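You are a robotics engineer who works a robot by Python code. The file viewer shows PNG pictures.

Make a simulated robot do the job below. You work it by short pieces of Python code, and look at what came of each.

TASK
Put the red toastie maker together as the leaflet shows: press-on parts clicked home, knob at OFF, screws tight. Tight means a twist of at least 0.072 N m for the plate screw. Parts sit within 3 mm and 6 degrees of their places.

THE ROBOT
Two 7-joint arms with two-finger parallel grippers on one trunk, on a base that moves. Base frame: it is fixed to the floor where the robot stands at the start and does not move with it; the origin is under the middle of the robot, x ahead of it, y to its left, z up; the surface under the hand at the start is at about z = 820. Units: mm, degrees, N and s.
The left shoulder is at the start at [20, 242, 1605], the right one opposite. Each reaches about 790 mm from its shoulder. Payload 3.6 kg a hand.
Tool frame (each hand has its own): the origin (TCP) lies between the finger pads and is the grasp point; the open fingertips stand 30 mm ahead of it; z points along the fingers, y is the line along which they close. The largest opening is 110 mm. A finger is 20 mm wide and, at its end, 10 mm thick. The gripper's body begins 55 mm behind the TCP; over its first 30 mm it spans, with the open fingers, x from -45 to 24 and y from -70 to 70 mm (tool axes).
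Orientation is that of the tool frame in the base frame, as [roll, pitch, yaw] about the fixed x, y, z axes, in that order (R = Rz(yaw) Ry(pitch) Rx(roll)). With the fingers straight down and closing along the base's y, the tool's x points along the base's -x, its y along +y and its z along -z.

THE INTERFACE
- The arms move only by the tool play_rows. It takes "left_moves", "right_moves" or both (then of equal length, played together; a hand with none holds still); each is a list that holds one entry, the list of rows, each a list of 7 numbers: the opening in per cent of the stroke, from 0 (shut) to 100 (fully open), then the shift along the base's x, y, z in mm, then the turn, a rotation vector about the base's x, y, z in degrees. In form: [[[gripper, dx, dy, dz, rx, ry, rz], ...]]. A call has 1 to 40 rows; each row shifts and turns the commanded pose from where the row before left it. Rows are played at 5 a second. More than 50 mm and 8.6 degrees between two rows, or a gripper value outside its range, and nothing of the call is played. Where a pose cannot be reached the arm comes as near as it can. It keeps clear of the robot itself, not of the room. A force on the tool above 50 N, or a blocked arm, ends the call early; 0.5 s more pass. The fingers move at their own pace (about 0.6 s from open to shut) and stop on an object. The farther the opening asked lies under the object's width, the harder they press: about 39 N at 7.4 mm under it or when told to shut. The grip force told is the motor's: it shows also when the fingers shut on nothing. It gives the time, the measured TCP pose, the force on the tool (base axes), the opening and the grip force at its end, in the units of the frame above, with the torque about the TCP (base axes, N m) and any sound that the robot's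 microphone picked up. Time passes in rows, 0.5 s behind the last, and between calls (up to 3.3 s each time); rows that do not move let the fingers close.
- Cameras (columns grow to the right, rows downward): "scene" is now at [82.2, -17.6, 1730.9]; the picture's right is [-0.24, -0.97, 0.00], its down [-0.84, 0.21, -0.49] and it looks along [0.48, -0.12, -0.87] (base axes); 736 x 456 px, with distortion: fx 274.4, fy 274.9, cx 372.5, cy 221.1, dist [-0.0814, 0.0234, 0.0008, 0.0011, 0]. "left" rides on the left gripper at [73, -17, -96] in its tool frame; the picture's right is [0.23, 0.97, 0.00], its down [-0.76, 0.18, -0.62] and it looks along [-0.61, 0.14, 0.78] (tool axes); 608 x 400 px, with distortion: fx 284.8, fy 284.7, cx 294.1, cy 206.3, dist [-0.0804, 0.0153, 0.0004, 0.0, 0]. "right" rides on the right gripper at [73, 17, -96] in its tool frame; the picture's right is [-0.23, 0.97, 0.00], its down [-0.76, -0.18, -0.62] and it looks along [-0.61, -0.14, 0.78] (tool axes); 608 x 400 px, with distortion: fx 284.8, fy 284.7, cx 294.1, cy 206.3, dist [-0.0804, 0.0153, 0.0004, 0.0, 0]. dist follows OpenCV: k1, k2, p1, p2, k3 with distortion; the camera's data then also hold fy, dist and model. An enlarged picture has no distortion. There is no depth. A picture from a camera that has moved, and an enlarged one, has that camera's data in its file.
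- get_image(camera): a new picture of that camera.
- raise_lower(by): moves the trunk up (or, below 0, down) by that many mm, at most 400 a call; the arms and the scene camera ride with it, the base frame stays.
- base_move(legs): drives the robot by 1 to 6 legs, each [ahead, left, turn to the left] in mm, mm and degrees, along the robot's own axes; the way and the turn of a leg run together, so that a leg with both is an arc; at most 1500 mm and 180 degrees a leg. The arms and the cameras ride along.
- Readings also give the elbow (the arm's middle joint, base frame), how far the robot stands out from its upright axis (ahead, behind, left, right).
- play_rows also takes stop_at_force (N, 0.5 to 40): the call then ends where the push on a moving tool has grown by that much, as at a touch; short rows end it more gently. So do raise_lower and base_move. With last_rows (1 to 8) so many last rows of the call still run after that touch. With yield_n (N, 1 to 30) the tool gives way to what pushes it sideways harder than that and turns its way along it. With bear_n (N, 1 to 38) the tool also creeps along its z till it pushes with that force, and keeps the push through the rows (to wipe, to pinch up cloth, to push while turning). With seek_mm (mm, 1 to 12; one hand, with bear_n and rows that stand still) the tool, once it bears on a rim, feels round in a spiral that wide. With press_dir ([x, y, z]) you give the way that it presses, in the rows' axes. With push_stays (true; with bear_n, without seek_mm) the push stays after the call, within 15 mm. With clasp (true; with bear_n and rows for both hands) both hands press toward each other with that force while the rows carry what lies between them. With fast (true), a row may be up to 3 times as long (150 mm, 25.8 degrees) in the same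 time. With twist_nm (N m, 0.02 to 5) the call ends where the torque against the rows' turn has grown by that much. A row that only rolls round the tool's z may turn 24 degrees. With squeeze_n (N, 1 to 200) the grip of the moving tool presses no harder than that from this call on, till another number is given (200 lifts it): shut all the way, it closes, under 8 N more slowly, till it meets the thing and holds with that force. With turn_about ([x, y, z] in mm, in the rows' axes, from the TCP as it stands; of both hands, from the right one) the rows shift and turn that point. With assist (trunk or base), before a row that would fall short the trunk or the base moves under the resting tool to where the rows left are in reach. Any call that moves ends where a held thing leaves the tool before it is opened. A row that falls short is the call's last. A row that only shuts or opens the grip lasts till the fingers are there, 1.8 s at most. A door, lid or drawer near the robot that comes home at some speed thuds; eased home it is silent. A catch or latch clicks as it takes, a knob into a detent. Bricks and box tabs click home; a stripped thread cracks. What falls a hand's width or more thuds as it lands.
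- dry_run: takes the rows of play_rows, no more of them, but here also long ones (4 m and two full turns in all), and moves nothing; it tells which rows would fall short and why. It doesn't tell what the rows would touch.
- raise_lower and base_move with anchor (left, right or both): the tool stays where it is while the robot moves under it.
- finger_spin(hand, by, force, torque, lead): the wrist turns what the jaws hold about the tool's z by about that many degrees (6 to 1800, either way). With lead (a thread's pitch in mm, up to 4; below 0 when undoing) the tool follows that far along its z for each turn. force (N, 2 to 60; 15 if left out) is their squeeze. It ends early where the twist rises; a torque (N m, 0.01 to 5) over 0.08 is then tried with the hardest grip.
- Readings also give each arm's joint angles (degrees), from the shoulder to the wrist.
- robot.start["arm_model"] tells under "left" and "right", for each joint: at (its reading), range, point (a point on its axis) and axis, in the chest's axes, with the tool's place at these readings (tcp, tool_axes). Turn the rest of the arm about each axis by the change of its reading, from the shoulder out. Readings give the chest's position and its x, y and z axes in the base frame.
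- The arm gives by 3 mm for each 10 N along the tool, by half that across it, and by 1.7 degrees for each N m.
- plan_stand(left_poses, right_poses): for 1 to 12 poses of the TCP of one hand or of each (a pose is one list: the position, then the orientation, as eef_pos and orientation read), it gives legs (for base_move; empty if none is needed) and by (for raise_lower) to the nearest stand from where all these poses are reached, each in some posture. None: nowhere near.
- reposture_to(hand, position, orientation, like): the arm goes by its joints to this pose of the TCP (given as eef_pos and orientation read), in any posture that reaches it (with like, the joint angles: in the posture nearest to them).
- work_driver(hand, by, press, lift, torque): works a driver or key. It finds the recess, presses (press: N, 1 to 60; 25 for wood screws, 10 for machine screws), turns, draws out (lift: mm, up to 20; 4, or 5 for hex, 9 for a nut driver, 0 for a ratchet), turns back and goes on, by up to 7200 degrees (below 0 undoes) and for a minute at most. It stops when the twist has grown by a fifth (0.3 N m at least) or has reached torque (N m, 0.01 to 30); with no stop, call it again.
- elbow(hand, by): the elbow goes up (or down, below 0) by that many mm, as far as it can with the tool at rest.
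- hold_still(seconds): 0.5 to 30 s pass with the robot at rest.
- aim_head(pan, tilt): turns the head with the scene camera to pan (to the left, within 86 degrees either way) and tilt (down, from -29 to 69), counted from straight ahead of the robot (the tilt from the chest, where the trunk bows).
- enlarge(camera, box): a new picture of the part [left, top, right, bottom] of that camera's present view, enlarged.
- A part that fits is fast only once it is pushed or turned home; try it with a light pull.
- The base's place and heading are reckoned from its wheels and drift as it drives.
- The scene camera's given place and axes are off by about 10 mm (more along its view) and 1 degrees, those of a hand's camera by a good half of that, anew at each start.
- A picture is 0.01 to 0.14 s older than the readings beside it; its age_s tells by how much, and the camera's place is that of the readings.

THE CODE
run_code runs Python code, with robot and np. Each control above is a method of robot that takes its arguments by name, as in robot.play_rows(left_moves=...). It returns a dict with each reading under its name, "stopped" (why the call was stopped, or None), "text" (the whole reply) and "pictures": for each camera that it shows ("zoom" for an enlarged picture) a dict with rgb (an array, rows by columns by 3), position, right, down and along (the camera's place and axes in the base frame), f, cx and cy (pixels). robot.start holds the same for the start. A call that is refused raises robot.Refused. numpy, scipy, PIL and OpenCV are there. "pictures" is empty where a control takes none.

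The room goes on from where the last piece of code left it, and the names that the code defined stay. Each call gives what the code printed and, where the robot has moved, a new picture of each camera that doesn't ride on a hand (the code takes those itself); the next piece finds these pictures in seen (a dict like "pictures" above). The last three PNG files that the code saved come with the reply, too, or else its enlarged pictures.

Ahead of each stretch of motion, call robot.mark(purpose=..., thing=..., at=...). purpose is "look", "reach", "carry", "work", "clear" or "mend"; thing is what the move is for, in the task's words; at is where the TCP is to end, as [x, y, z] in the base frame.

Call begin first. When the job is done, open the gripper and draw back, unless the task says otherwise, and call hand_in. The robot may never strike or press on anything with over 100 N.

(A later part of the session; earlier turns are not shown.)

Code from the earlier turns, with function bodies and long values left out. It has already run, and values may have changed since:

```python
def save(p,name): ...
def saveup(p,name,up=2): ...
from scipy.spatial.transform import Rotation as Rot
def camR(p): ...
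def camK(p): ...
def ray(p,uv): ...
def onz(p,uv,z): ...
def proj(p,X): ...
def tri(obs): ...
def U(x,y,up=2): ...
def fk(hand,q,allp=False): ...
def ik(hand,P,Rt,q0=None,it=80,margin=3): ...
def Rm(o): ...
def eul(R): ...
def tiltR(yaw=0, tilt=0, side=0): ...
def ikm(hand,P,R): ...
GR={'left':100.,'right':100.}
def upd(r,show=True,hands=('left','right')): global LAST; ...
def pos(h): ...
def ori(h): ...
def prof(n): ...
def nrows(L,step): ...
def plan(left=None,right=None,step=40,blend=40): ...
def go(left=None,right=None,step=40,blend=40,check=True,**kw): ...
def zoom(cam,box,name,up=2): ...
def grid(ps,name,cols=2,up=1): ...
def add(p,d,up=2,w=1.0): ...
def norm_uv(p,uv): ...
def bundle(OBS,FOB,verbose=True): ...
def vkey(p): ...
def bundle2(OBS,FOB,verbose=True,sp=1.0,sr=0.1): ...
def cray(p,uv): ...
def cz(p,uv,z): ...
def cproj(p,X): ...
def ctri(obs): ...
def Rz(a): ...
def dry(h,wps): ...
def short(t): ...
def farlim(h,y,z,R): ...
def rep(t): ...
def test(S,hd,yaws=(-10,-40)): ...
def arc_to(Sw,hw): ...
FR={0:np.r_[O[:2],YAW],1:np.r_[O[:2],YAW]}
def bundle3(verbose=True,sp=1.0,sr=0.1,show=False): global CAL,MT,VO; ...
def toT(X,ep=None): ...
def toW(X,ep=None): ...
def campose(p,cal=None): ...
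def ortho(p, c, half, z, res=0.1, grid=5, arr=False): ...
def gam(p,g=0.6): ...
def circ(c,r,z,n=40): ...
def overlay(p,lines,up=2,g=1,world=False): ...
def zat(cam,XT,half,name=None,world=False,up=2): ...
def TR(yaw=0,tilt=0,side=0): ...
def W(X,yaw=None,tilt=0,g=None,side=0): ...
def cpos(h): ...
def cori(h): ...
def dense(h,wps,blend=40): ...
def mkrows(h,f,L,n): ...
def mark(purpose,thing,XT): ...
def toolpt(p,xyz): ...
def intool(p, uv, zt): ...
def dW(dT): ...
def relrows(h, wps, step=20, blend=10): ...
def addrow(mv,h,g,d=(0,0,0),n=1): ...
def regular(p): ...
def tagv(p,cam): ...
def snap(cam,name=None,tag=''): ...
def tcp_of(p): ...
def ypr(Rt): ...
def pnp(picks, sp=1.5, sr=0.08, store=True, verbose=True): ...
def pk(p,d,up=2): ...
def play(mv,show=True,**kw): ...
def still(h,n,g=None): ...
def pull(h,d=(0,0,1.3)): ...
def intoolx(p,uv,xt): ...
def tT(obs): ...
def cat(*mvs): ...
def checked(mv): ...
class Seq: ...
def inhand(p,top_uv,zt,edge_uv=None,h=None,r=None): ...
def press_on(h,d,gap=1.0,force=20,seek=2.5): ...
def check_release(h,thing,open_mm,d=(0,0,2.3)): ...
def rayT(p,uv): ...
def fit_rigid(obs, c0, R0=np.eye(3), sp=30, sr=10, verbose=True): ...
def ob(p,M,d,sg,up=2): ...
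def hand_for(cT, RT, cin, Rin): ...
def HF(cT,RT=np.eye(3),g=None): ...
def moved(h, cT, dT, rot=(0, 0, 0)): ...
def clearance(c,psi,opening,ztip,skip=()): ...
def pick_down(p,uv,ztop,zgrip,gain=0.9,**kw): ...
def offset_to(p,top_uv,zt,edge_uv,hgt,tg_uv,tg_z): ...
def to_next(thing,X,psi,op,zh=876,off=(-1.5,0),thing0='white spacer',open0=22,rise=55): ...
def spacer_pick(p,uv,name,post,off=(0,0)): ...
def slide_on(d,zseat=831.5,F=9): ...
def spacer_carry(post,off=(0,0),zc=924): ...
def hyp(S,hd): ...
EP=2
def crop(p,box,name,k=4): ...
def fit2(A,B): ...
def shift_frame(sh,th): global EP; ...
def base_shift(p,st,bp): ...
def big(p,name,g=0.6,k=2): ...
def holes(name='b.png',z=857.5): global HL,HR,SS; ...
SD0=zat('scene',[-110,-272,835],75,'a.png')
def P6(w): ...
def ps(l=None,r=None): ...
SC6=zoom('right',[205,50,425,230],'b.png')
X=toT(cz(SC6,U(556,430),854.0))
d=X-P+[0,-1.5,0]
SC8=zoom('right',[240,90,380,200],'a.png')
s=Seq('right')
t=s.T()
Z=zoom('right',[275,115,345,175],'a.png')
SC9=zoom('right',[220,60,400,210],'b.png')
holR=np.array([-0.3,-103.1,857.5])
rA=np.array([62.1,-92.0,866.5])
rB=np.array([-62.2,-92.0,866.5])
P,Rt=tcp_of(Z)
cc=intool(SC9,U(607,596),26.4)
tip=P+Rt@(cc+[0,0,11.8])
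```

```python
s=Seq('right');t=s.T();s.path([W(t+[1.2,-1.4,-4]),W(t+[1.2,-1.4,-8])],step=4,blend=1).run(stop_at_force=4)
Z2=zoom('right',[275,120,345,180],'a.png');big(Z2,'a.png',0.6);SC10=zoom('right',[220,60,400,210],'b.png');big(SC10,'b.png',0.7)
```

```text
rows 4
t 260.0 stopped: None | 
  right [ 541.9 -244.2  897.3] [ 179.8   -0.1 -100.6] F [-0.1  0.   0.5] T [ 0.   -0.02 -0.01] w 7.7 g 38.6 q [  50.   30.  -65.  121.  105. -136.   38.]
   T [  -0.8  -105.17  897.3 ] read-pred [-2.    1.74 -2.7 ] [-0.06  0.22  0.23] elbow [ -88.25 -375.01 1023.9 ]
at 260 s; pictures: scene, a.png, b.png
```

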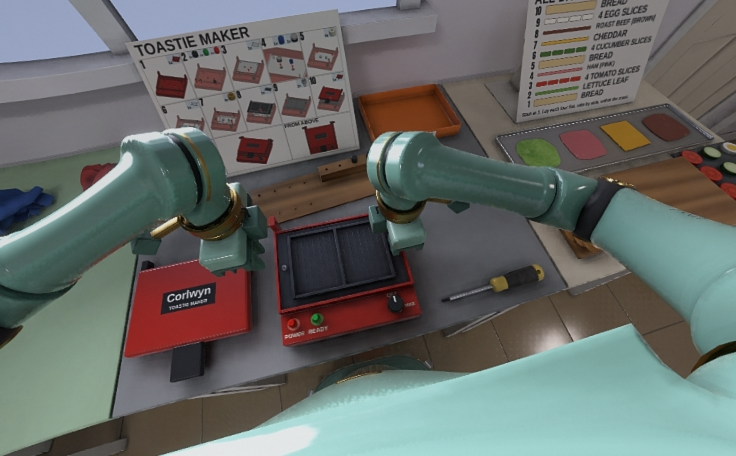

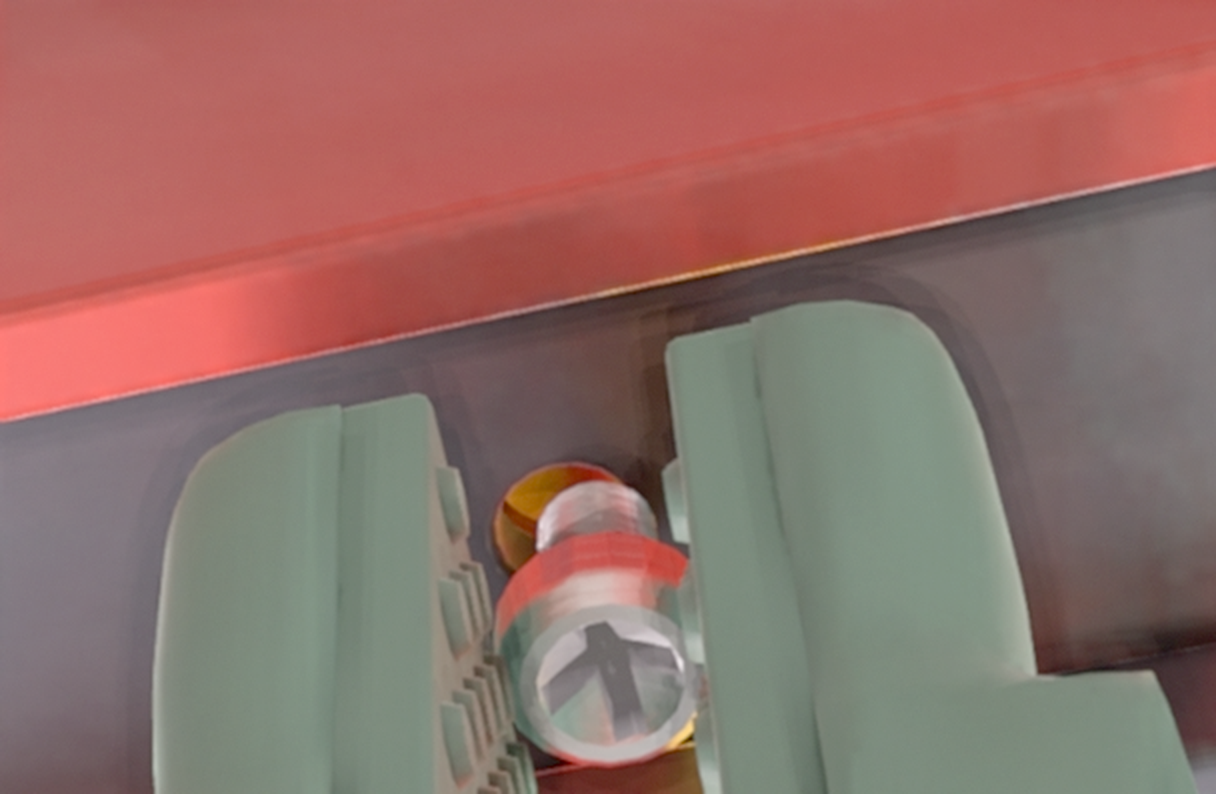

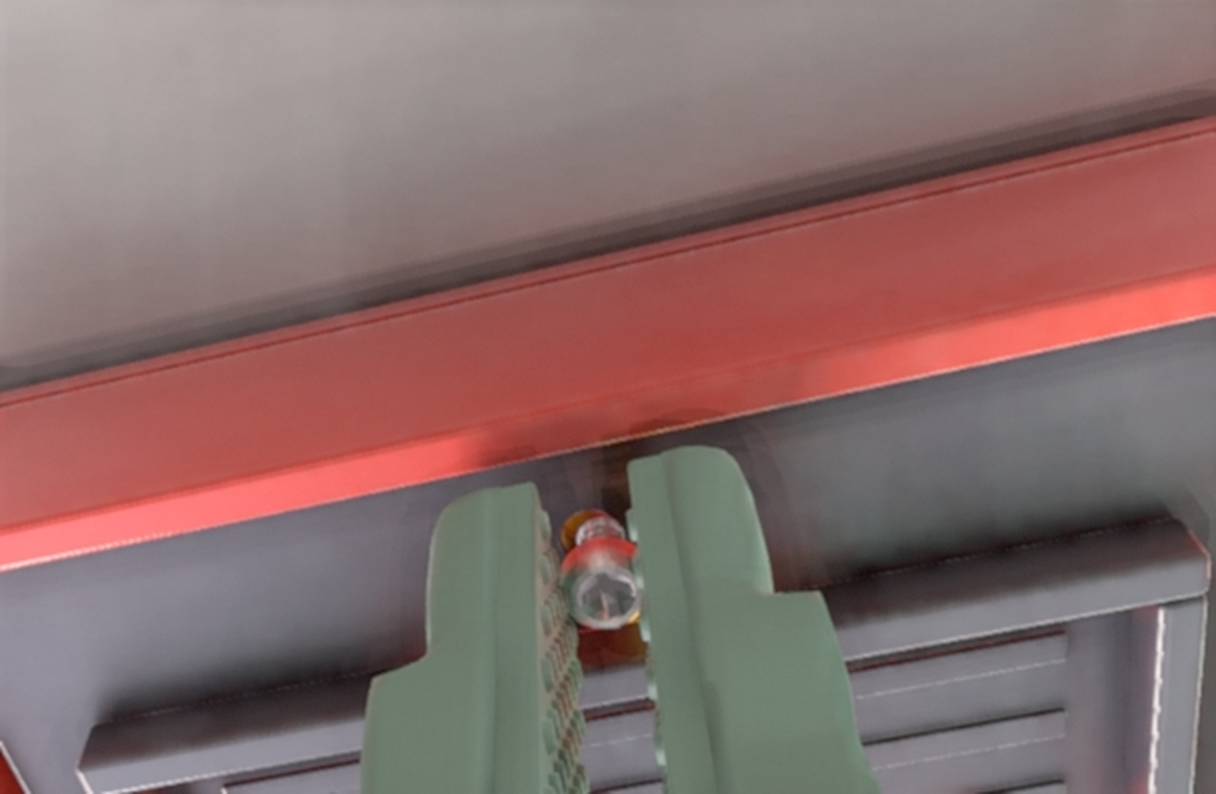

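```python
rA2=toT(cz(SC9,U(82,718),866.5));rB2=toT(cz(SC9,U(1180,507),866.5));h2=toT(cz(Z,U(547,467),857.5))
pnp([(SC10,rA2,U(77,772)),(SC10,rB2,U(1209,556)),(Z2,h2,U(569,530))])
P,Rt=tcp_of(Z2);cc=intool(Z2,U(607,682),26.4);tip=P+Rt@(cc+[0,0,11.8]);d=np.array([-0.1,-103.8,857.5])-tip;print(P,cc,'tip',tip,'d',d,toT(cpos('right')))
s=Seq('right');t=s.T();s.path([W(t+[d[0]*0.9,d[1]*0.9,-0.8])],step=4,blend=0).run()
Z2=zoom('right',[275,120,345,180],'a.png');big(Z2,'a.png',0.6);SC10=zoom('right',[220,60,400,210],'b.png');big(SC10,'b.png',0.7)
```

```text
pnp [-0.    0.03 -0.06 -0.55 -1.59  0.18] res [-0.2 -0.2  0.   2.1  0.2 -1.1]
[  -1.4  -106.4   897.82] [-2.31 -0.23 26.4 ] tip [  -1.35 -104.11  859.61] d [ 1.25  0.31 -2.11] [   1.2  -106.91  900.  ]
rows 1
t 260.7 stopped: None | 
  right [ 543.7 -243.6  898.1] [ 179.8   -0.1 -100.6] F [-0.1  0.3  0.9] T [-0.01 -0.01  0.  ] w 7.7 g 38.8 q [  50.   30.  -65.  121.  105. -136.   37.]
   T [   0.86 -104.24  898.1 ] read-pred [-1.47  2.39 -1.1 ] [-0.06  0.22  0.23] elbow [ -87.41 -370.88 1022.4 ]
at 261 s; pictures: scene, a.png, b.png
```

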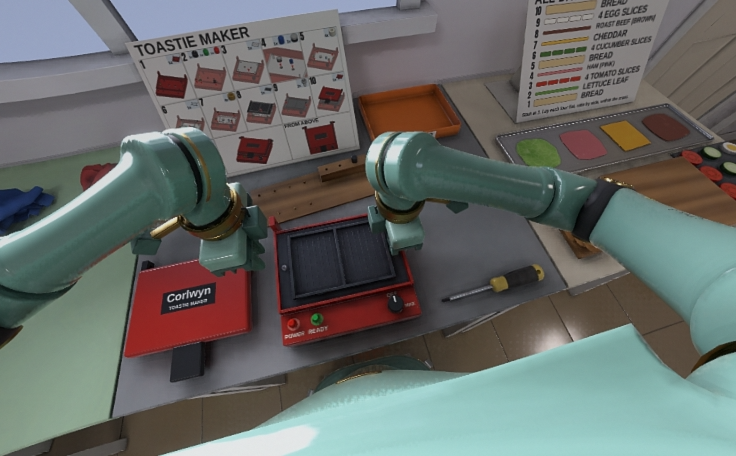

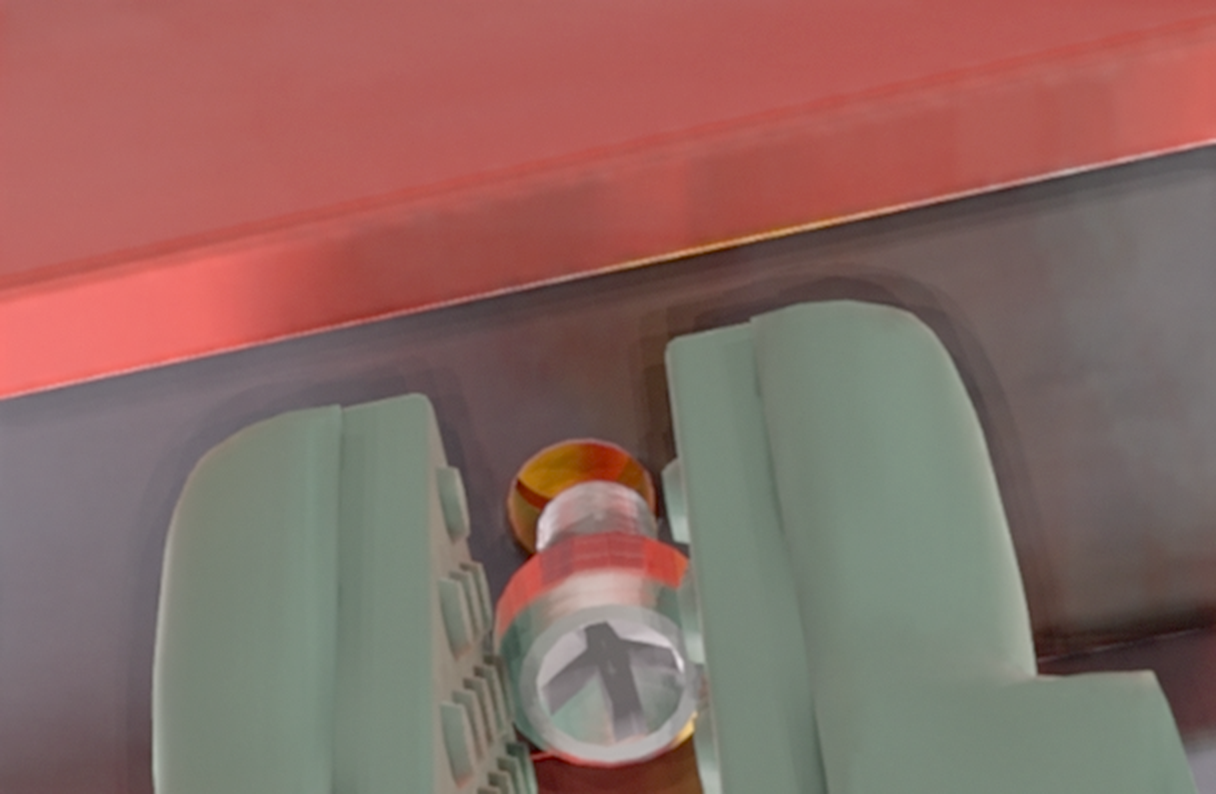

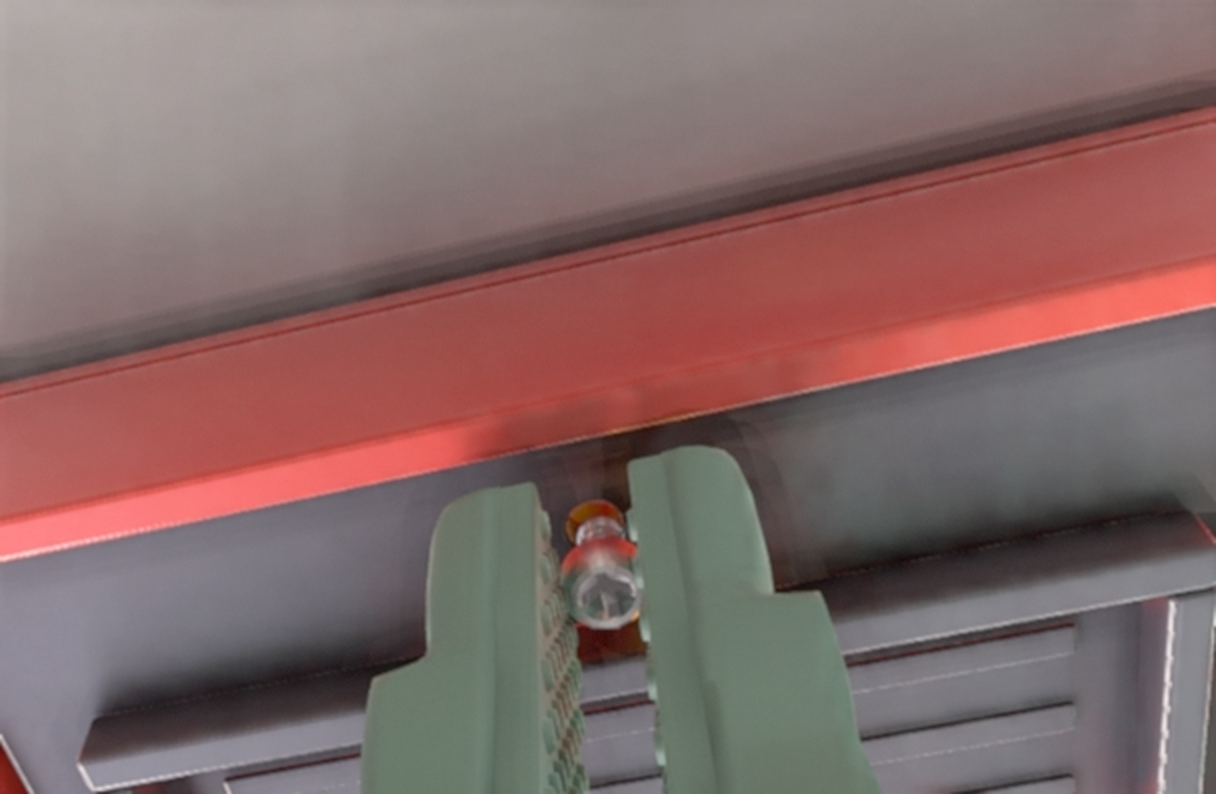

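```python
s=Seq('right');t=s.T();s.path([W(t+[0.4,-0.4,-2]),W(t+[0.4,-0.4,-10])],step=1.5,blend=0).run(stop_at_force=6)
Z2=zoom('right',[275,120,345,180],'a.png');big(Z2,'a.png',0.6);SC10=zoom('right',[220,60,400,210],'b.png');big(SC10,'b.png',0.7)
```

```text
rows 10
t 262.8 stopped: stopped in row 8 (right hand): the force on the tool changed by as much as was asked; the commanded pose now lies on the row's line, as far along as the tool got | 
  right [ 544.2 -243.9  894.5] [ 179.8   -0.1 -100.6] F [-1.8  0.   1.3] T [-0.05  0.02  0.01] w 7.7 g 39.4 q [  50.   30.  -65.  120.  104. -135.   36.]
   T [   1.4  -104.45  894.5 ] read-pred [-1.32  2.59  5.3 ] [-0.06  0.22  0.23] elbow [ -89.61 -372.12 1021.7 ]
at 263 s; pictures: scene, a.png, b.png
```

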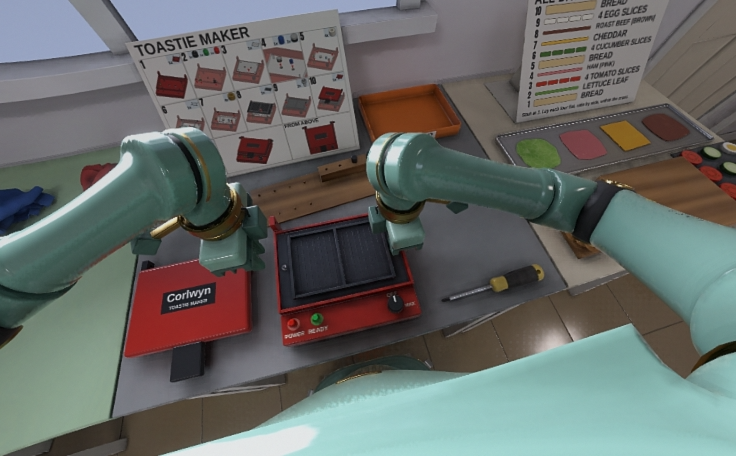

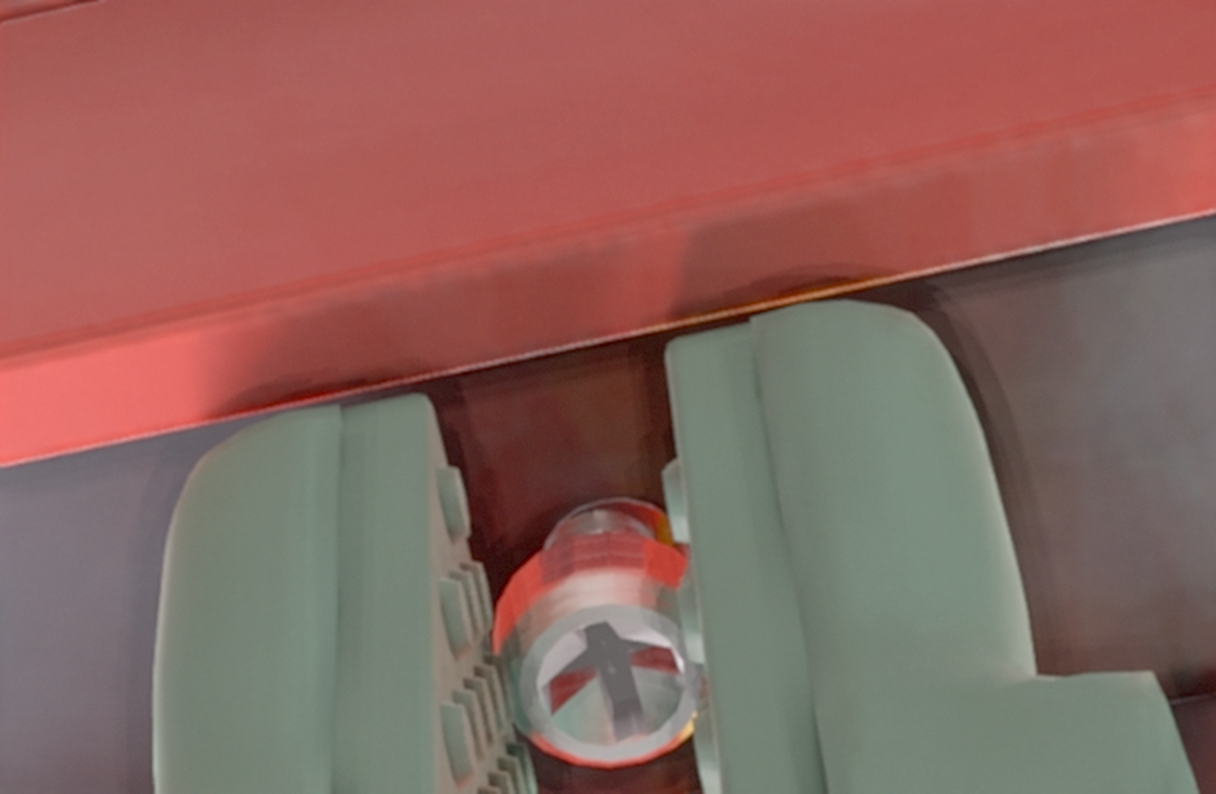

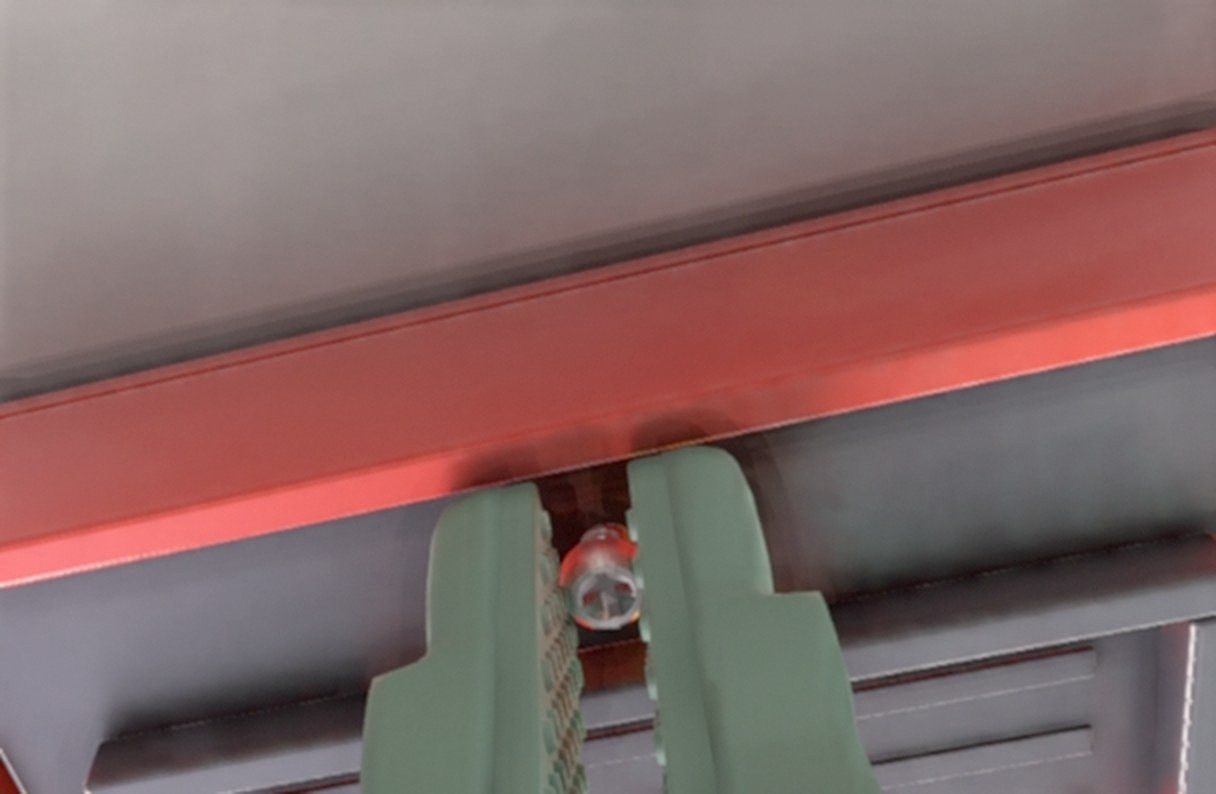

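```python
mark('clear','plate screw',[0,-105,925])
Seq('right').grip(17).run(check=False)
Z3=zoom('right',[275,120,345,180],'a.png');big(Z3,'a.png',0.6)
```

```text
rows 1
t 263.3 stopped: None | 
  right [ 544.5 -244.   894.5] [ 179.7   -0.1 -100.7] F [0.1 0.2 1.3] T [-0.05  0.01 -0.03] w 16.7 g 0.1 q [  50.   30.  -65.  120.  104. -135.   36.]
   T [   1.72 -104.49  894.5 ] read-pred [ 0.31 -0.04  0.  ] [ 0.02  0.1  -0.1 ] elbow [ -89.61 -372.12 1021.7 ]
at 263 s; pictures: scene, a.png
```

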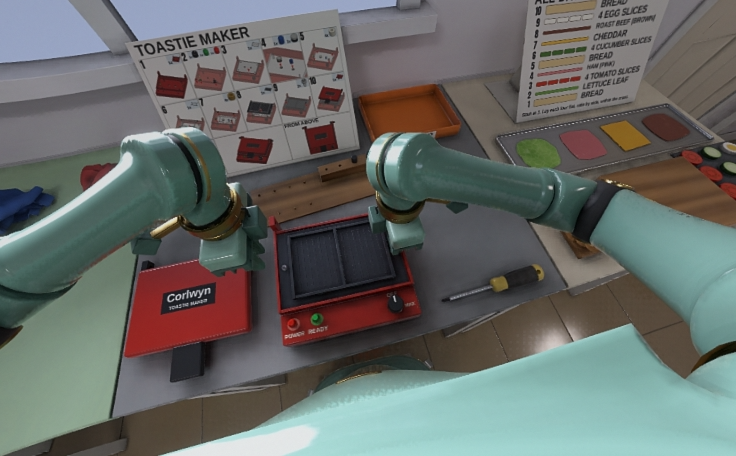

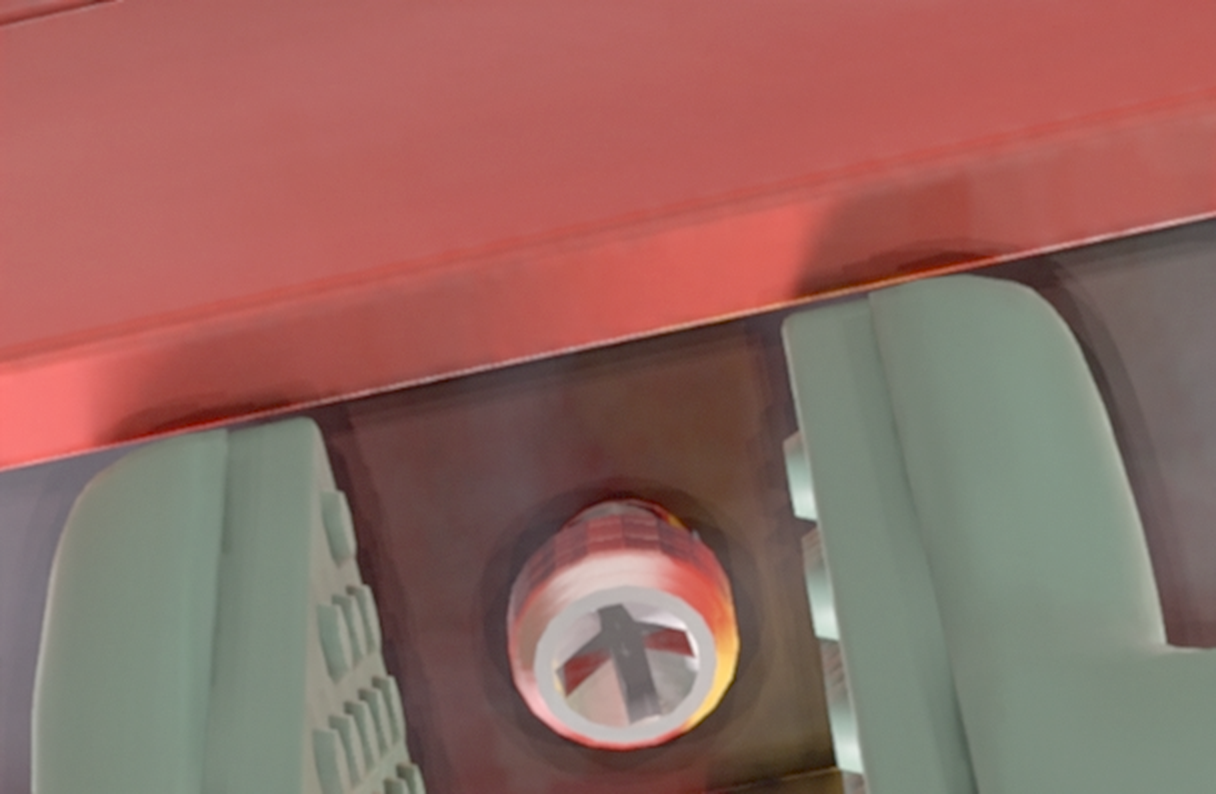

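```python
def dry2(left=None,right=None,full=False):
    mv={};n=max(len(w) for w in(left,right) if w)
    for h,wps in(('left',left),('right',right)):
        if not wps: continue
        wps=list(wps)+[wps[-1]]*(n-len(wps));p0,R0_=cpos(h),cori(h);rows=[]
        for w in wps:
            p,R=np.array(w[0],float),w[1];rows.append([GR[h]]+(p-p0).tolist()+Rot.from_matrix(R@R0_.T).as_rotvec(degrees=True).tolist());p0,R0_=p,R
        mv[h+'_moves']=[rows]
    t=robot.dry_run(**mv)['text'];return t if full else t[:420]
Raway=[W([0,-105,950],90),W([-20,-300,1000],90,30),W([-90,-470,980],90,70)]
for tilt in(15,28):
    print('L -90',tilt,dry2([W([-40,0,980],-90,tilt/2),W([-100,-150,950],-90,tilt),W([-114,-245,900],-90,tilt),W([-114,-245,848],-90,tilt)],Raway))
for tilt in(35,50):
    print('L +90',tilt,dry2([W([-20,60,980],-170,0,-5),W([-60,-60,980],-230,-tilt/2,0),W([-114,-245,900],90,-tilt),W([-114,-245,848],90,-tilt)],Raway))
print('R away',dry2(None,Raway))
print('R pick above',dry2(None,[W([0,-105,950],90),W([-112,-283,900],90),W([-112,-283,853],90)]))
print('R pick low',dry2(None,[W([0,-105,950],90),W([-60,-300,950],90,40),W([-112,-345,900],90,65),W([-112,-345,844],90,65)]))
for y in(0,45,90,135): print('R drive',y,dry2([W([60,330,1000],-60)],[W([0,-105,1040],y),W([0,103,1040],y),W([0,103,1025],y)]))
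```

```text
L -90 15 left hand would fall short: row 3, 4 (row 3: joint 2 at its end (1 is at the shoulder); short by 10.0 mm and 0.0 degrees; no clear posture reaches the last pose from here; it does with the base 0.0 mm ahead and -100.0 to the left; it does with the tool turned by [-12.0, -8.0, 3.0] degrees about the base axes; with assist the robot looks for a place from which the rows are in reach)
right hand would fall short: row 3,
L -90 28 right hand would fall short: row 3, 4 (row 3: joint 5 at its end (1 is at the shoulder); short by 57.0 mm and 12.0 degrees; another posture of the arm reaches the last pose; with assist the robot looks for a place from which the rows are in reach)
L +90 35 right hand would fall short: row 3, 4 (row 3: joint 5 at its end (1 is at the shoulder); short by 56.0 mm and 13.0 degrees; another posture of the arm reaches the last pose; with assist the robot looks for a place from which the rows are in reach)
L +90 50 left hand would fall short: row 2, 3, 4 (row 2: the arm would meet the robot's body; short by 6.0 mm and 3.0 degrees; another posture of the arm reaches the last pose; with assist the robot looks for a place from which the rows are in reach)
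right hand would fall short: row 3, 4 (row 3: joint 5 at its end (1 is at the shoulder); short by 56.0 mm and 13.0 degrees; another posture of the arm reaches the last pose; with
R away right hand would fall short: row 3 (row 3: joint 5 at its end (1 is at the shoulder); short by 57.0 mm and 12.0 degrees; another posture of the arm reaches the last pose; with assist the robot looks for a place from which the rows are in reach)
R pick above right hand would fall short: row 2 (row 2: joint 4 at its end (1 is at the shoulder); short by 55.0 mm and 0.0 degrees; another posture of the arm reaches the last pose; with assist the robot looks for a place from which the rows are in reach)
R pick low every row is in reach
R drive 0 every row is in reach
R drive 45 every row is in reach
R drive 90 every row is in reach
R drive 135 every row is in reach
at 263 s; pictures: scene
```

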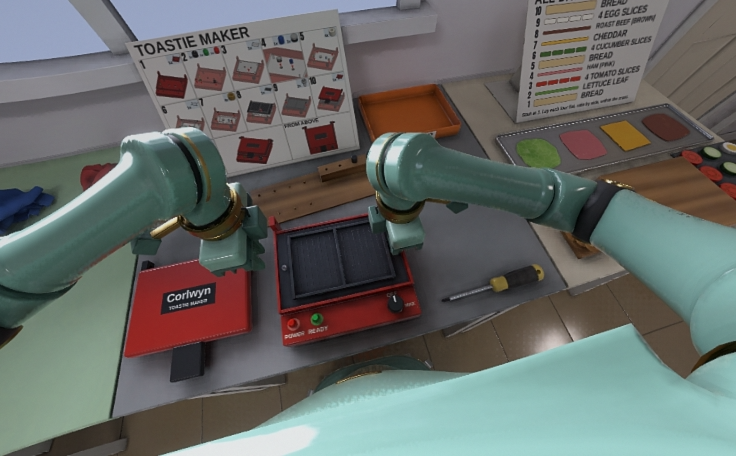

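```python
def zT(w): return w[1][:,2]@Rz(FR[EP][2])
def Lat(g,tilt,back=0,op=None,yaw=-90):
    z=zT(W([0,0,0],yaw,tilt));return W(np.array(g,float)-(20+back)*z,yaw,tilt,op)
def Rat(g,gam_,back=0,op=None,yaw=90):
    z=zT(W([0,0,0],yaw,90-gam_));return W(np.array(g,float)-(94+back)*z,yaw,90-gam_,op)
g0=np.array([-114,-250,835.5])
for g,ga in(([30,-60,975],45),([60,-100,975],45),([0,-40,975],50),([30,-60,975],60)):
    L=[W([-40,0,980],-90,14),W([-100,-150,950],-90,28),Lat(g0,28,45),Lat(g0,28),Lat(g0+[0,0,50],28),Lat((g0+g)/2+[0,0,45],28+ga/2),Lat(g,28+ga),Lat(g,28+ga),Lat(g,28+ga,60),W([40,250,1020],-90,40)]
    Rr=[W([0,-105,950],90),W([g[0],-180,1030],90,25),Rat(g,ga,85),Rat(g,ga,85),Rat(g,ga,85),Rat(g,ga,85),Rat(g,ga,85),Rat(g,ga),Rat(g,ga),W([0,-103,1060],90)]
    print(g,ga,dry2(L,Rr,True)[:900])
```

```text
[30, -60, 975] 45 every row is in reach
[60, -100, 975] 45 every row is in reach
[0, -40, 975] 50 every row is in reach
[30, -60, 975] 60 every row is in reach
at 263 s; pictures: scene
```

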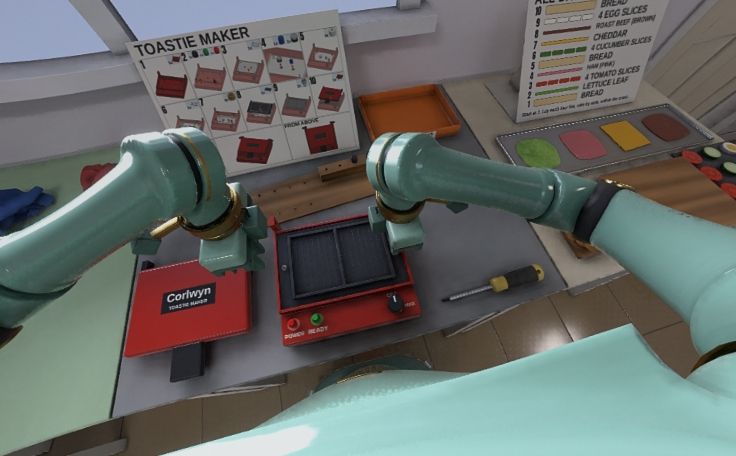

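```python
gH=np.array([30,-70,975.]);GA=50
mark('reach','screwdriver',toT(Lat(g0,28)[0]))
t=Seq('right').T()
Rr=[W(t+[0,1,25],90,0,17),W([8,-125,975],90,8,28),W([25,-175,1060],90,28,45),Rat(gH,GA,100,52)]
L=[W([-25,70,975],-90,6,19),W([-60,-40,975],-90,16,22),W([-105,-150,945],-90,27,26),Lat(g0,28,42,26)]
mv=plan(L,Rr,34,30);print(len(mv['left_moves'][0]),robot.dry_run(**mv)['text'])
r=go(left=L,right=Rr,step=34,blend=30)
D1=snap('left','a.png');D1z=zoom('left',[170,40,430,230],'b.png');D1r=snap('right','c.png')
```

```text
15 every row is in reach
t 266.7 stopped: None | 
  left [ 406.2 -337.1  889.9] [179.9  27.9  79. ] F [0.2 0.1 0.9] T [ 0.02  0.03 -0.02] w 25.0 g 0.0 q [  38.  -13.  -79.   96.   63. -102.   31.]
  right [ 554.7 -337.7 1122.6] [ 179.8   40.  -100.9] F [0.4 0.1 0.6] T [-0.01  0.   -0.01] w 51.8 g 0.1 q [  50.   53.  -21.  124.  143. -114.    8.]
   T [-116.62 -221.92  889.9 ] read-pred [-2.62 -1.03 -0.34] [ 0.08 -0.11 -0.12] elbow [-131.7   143.15  971.6 ]
   T [  29.35 -194.6  1122.6 ] read-pred [-0.65  0.1  -1.01] [0.03 0.15 0.06] elbow [-133.78 -482.38 1101.5 ]
at 267 s; pictures: scene, a.png, b.png, c.png
```

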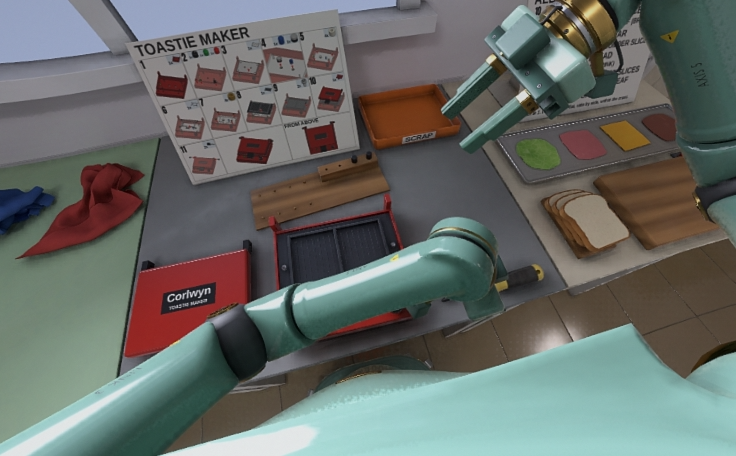

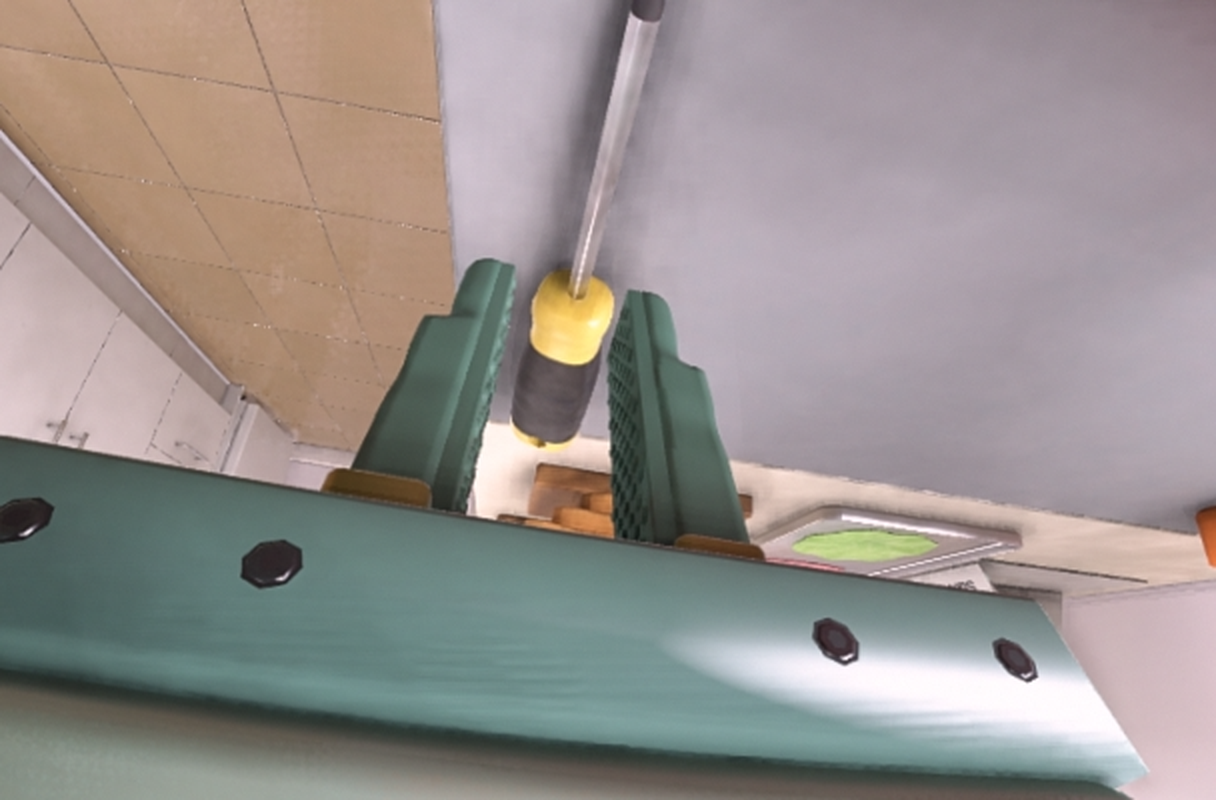

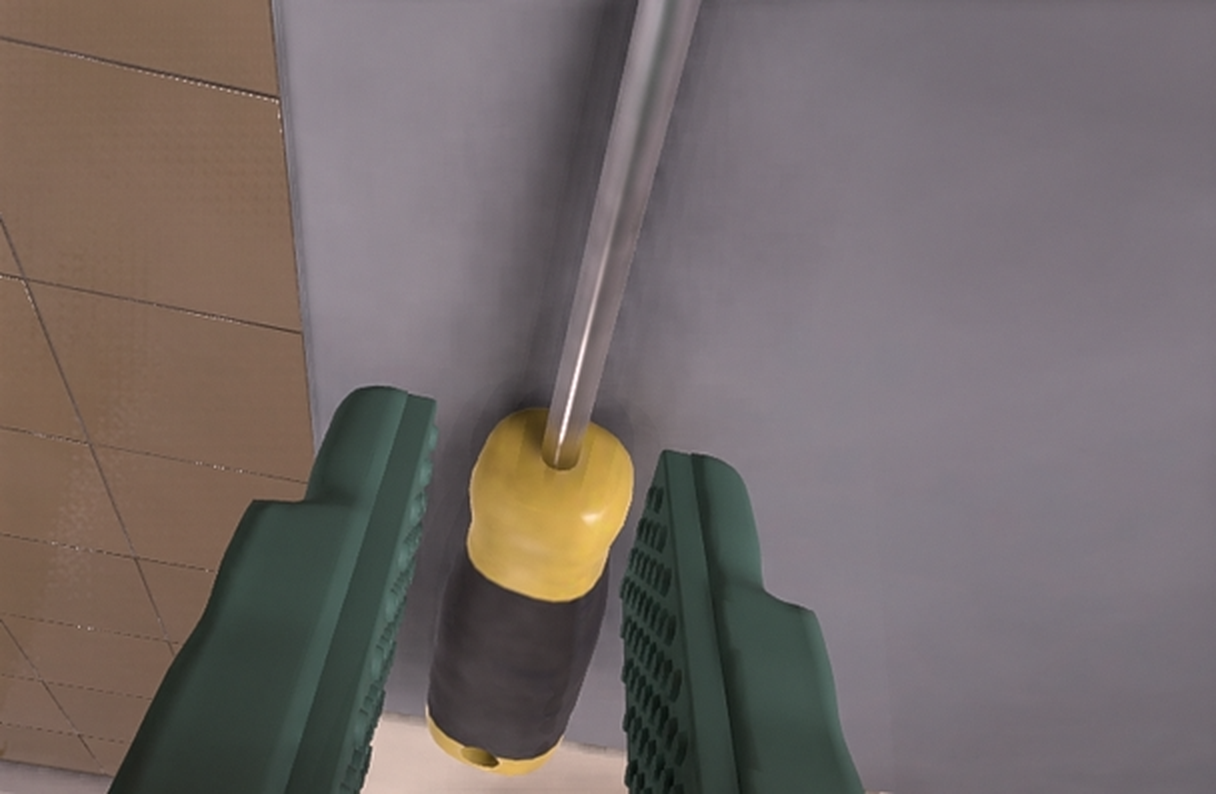

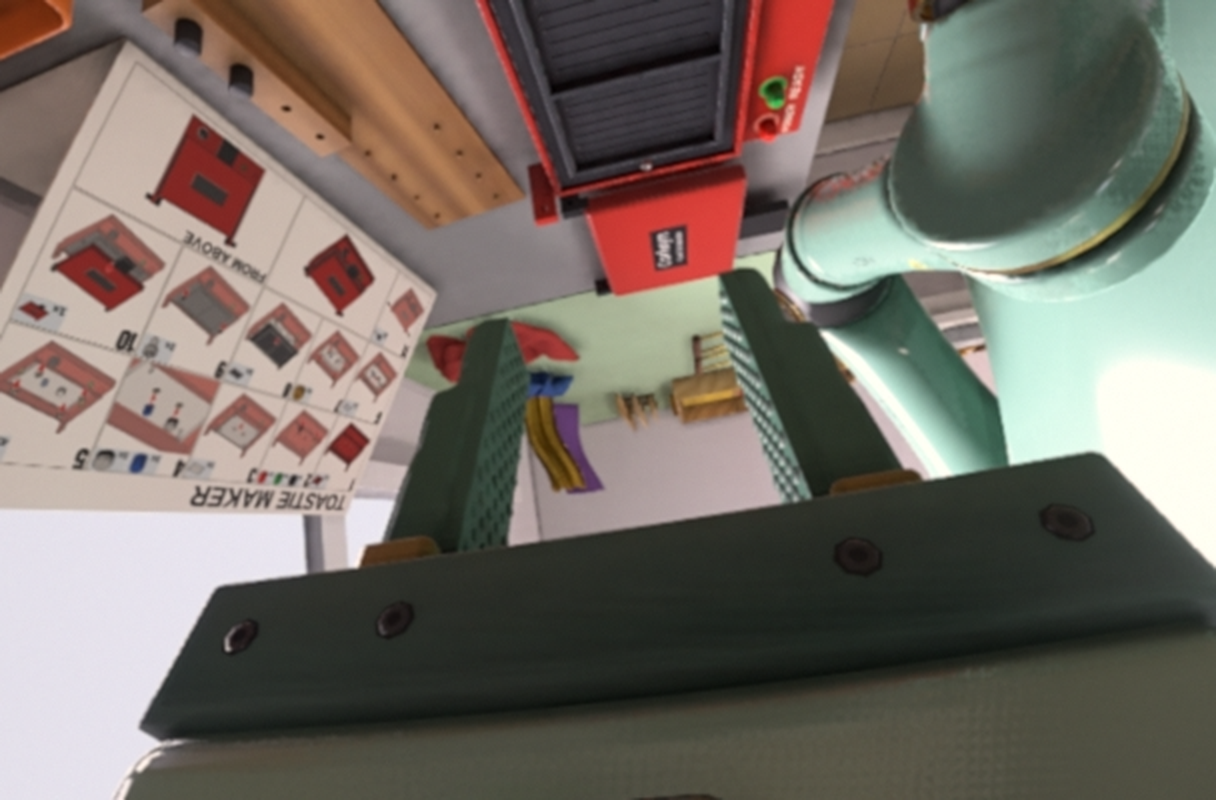

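```python
J,e=tT([(D1z,U(562,458)),(SD0,U(702,467))]);print(J,e)
K,e=tT([(D1,U(647,10)),(SD0,U(217,601))]);print(K,e)
Hh,e=tT([(D1z,U(478,756)),(SD0,U(1239,313))]);print(Hh,e)
P,Rt=tcp_of(D1z);print(P,ypr(Rt),toT(cpos('left')))
for z in(833,835,837): print(z,[toT(cz(D1z,U(*a),z)).round(1) for a in((562,458),(606,250),(668,0))])
print('dia',np.linalg.norm(cz(D1z,U(638,0),835)-cz(D1z,U(699,10),835)))
```

```text
[-111.55 -269.5   831.79] [0.1 1. ]
[-113.86 -184.6   822.15] [0.02 0.38]
[-112.43 -357.97  850.93] [0.04 0.22]
[-116.98 -221.55  889.53] [-90.11  -0.03 -27.88] [-114.   -220.89  890.24]
833 [array([-111.6, -267.9,  833. ]), array([-113.9, -224.2,  833. ]), array([-114.7, -191.8,  833. ])]
835 [array([-111.8, -265.1,  835. ]), array([-114.1, -222.3,  835. ]), array([-114.9, -190.4,  835. ])]
837 [array([-112.1, -262.3,  837. ]), array([-114.3, -220.3,  837. ]), array([-115. , -189.1,  837. ])]
dia 5.888302141266635
at 267 s; pictures: none, as the robot has not moved
```

```python
s=Seq('left');t=s.T()
s.path([W(t+[3.6,-10,-19],-88.7,28,22),W(t+[3.6,-19,-35],-88.7,28,20),W(t+[3.6,-19,-39.5],-88.7,28,20)],step=5,blend=2).run(stop_at_force=4)
D2=zoom('left',[170,20,430,230],'a.png');D2f=snap('left','b.png')
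```

```text
rows 13
t 269.9 stopped: stopped in row 13 (left hand): the force on the tool changed by as much as was asked; the commanded pose now lies on the row's line, as far along as the tool got | 
  left [ 407.5 -355.8  851.2] [180.   28.   80.4] F [0.2 0.2 1.2] T [-0.01 -0.01  0.01] w 20.7 g 0.1 q [ 42. -15. -85.  86.  59. -88.  29.]
   T [-111.83 -240.04  851.2 ] read-pred [-1.43 -0.15  0.46] [ 0.    0.   -0.07] elbow [-123.48  136.38  980.9 ]
at 270 s; pictures: scene, a.png, b.png
```

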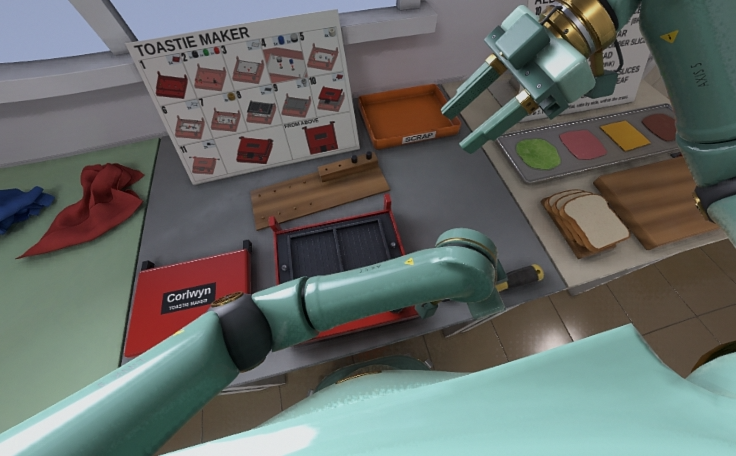

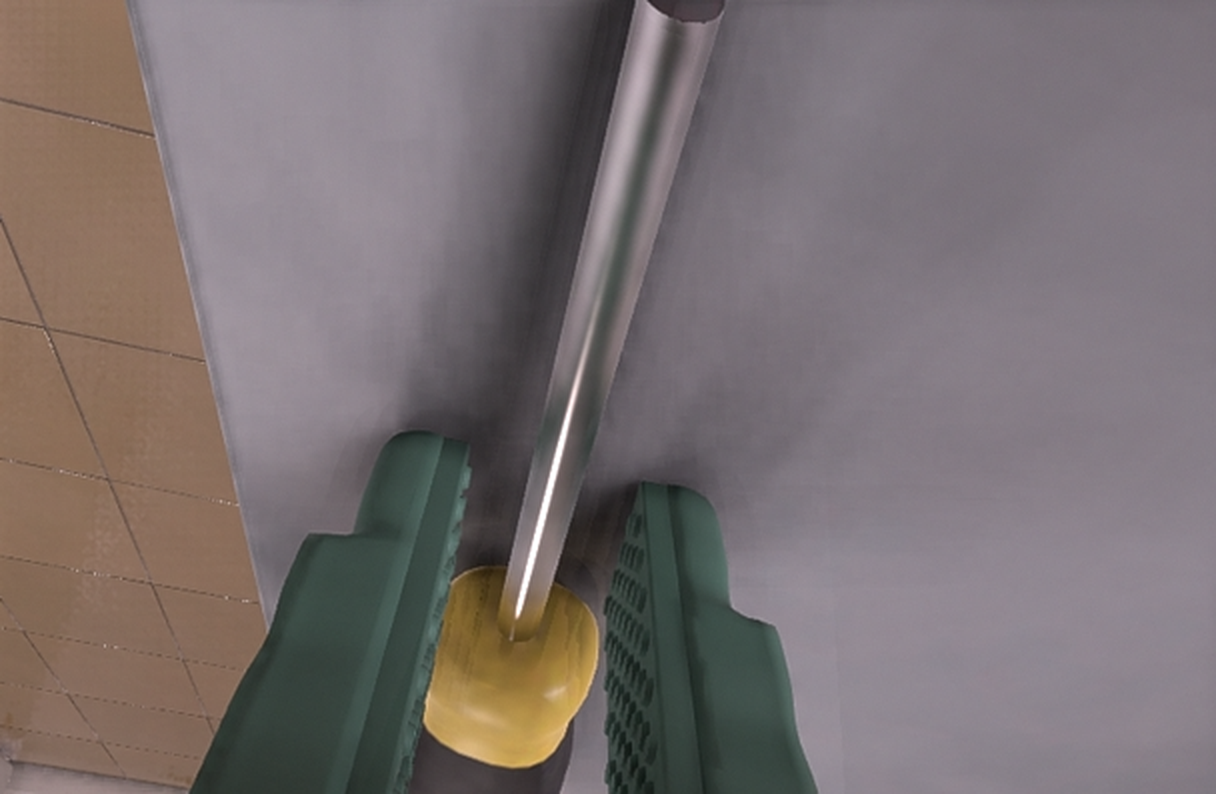

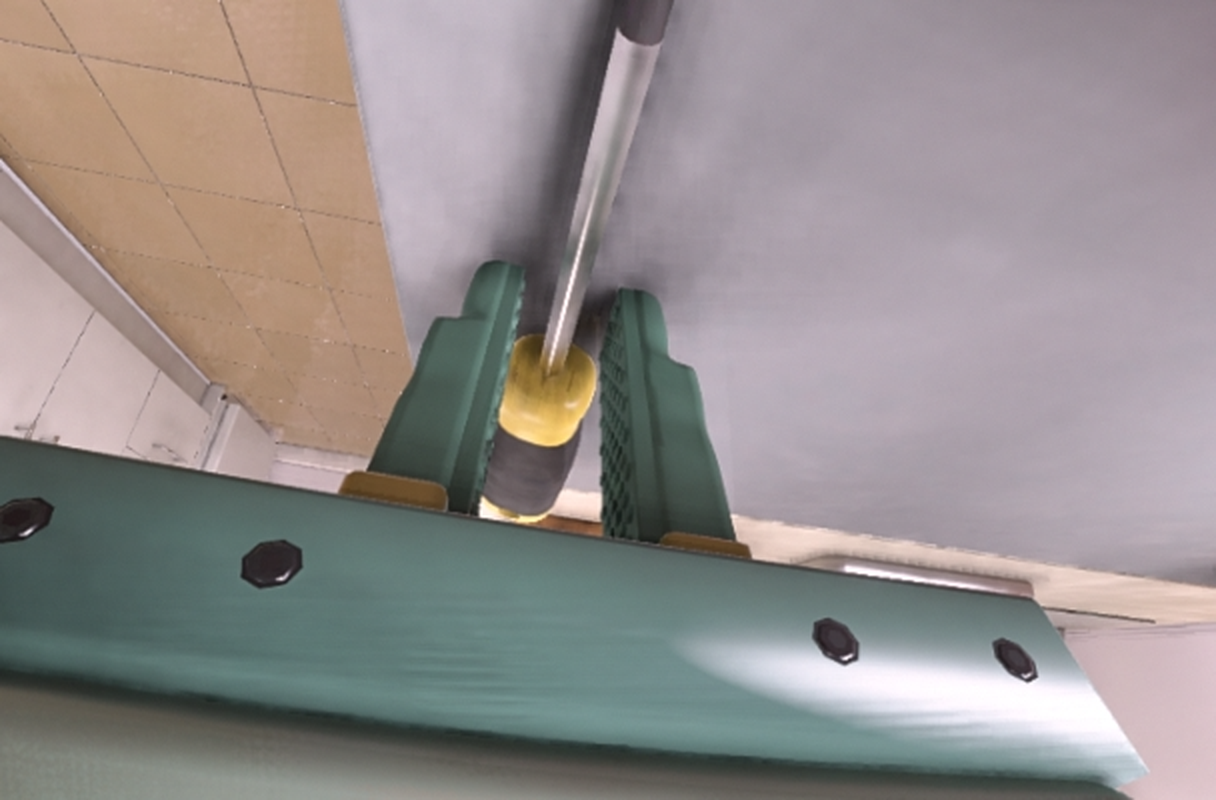

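```python
J,e=tT([(D1z,U(562,458)),(D2,U(519,627)),(SD0,U(702,467))]);print(J,e)
K,e=tT([(D1,U(647,10)),(D2f,U(641,31)),(SD0,U(217,601))]);print(K,e)
P,Rt=tcp_of(D2);print(P,ypr(Rt));print('in tool',(J-P)@Rt,(K-P)@Rt)
for z in(826,829,832):print(z,'dia at K',np.linalg.norm(cz(D2,U(632,12),z)-cz(D2,U(719,30),z)),'at J',np.linalg.norm(cz(D2,U(502,600),z)-cz(D2,U(547,609),z)))
PICK=(cpos('left').copy(),cori('left').copy());print(toT(PICK[0]))
```

```text
[-111.7  -269.    832.26] [0.22 0.08 0.95]
[-114.24 -183.27  825.06] [0.26 0.11 0.56]
[-112.25 -239.94  851.58] [-88.83   0.6  -27.94]
in tool [-16.63  -0.03  30.69] [62.51 -0.83 -3.15]
826 dia at K 6.429021392637624 at J 6.909407069216866
829 dia at K 6.175019995266901 at J 6.6364263240299675
832 dia at K 5.9210185978960705 at J 6.363445578843023
[-111.83 -240.04  851.2 ]
at 270 s; pictures: none, as the robot has not moved
```

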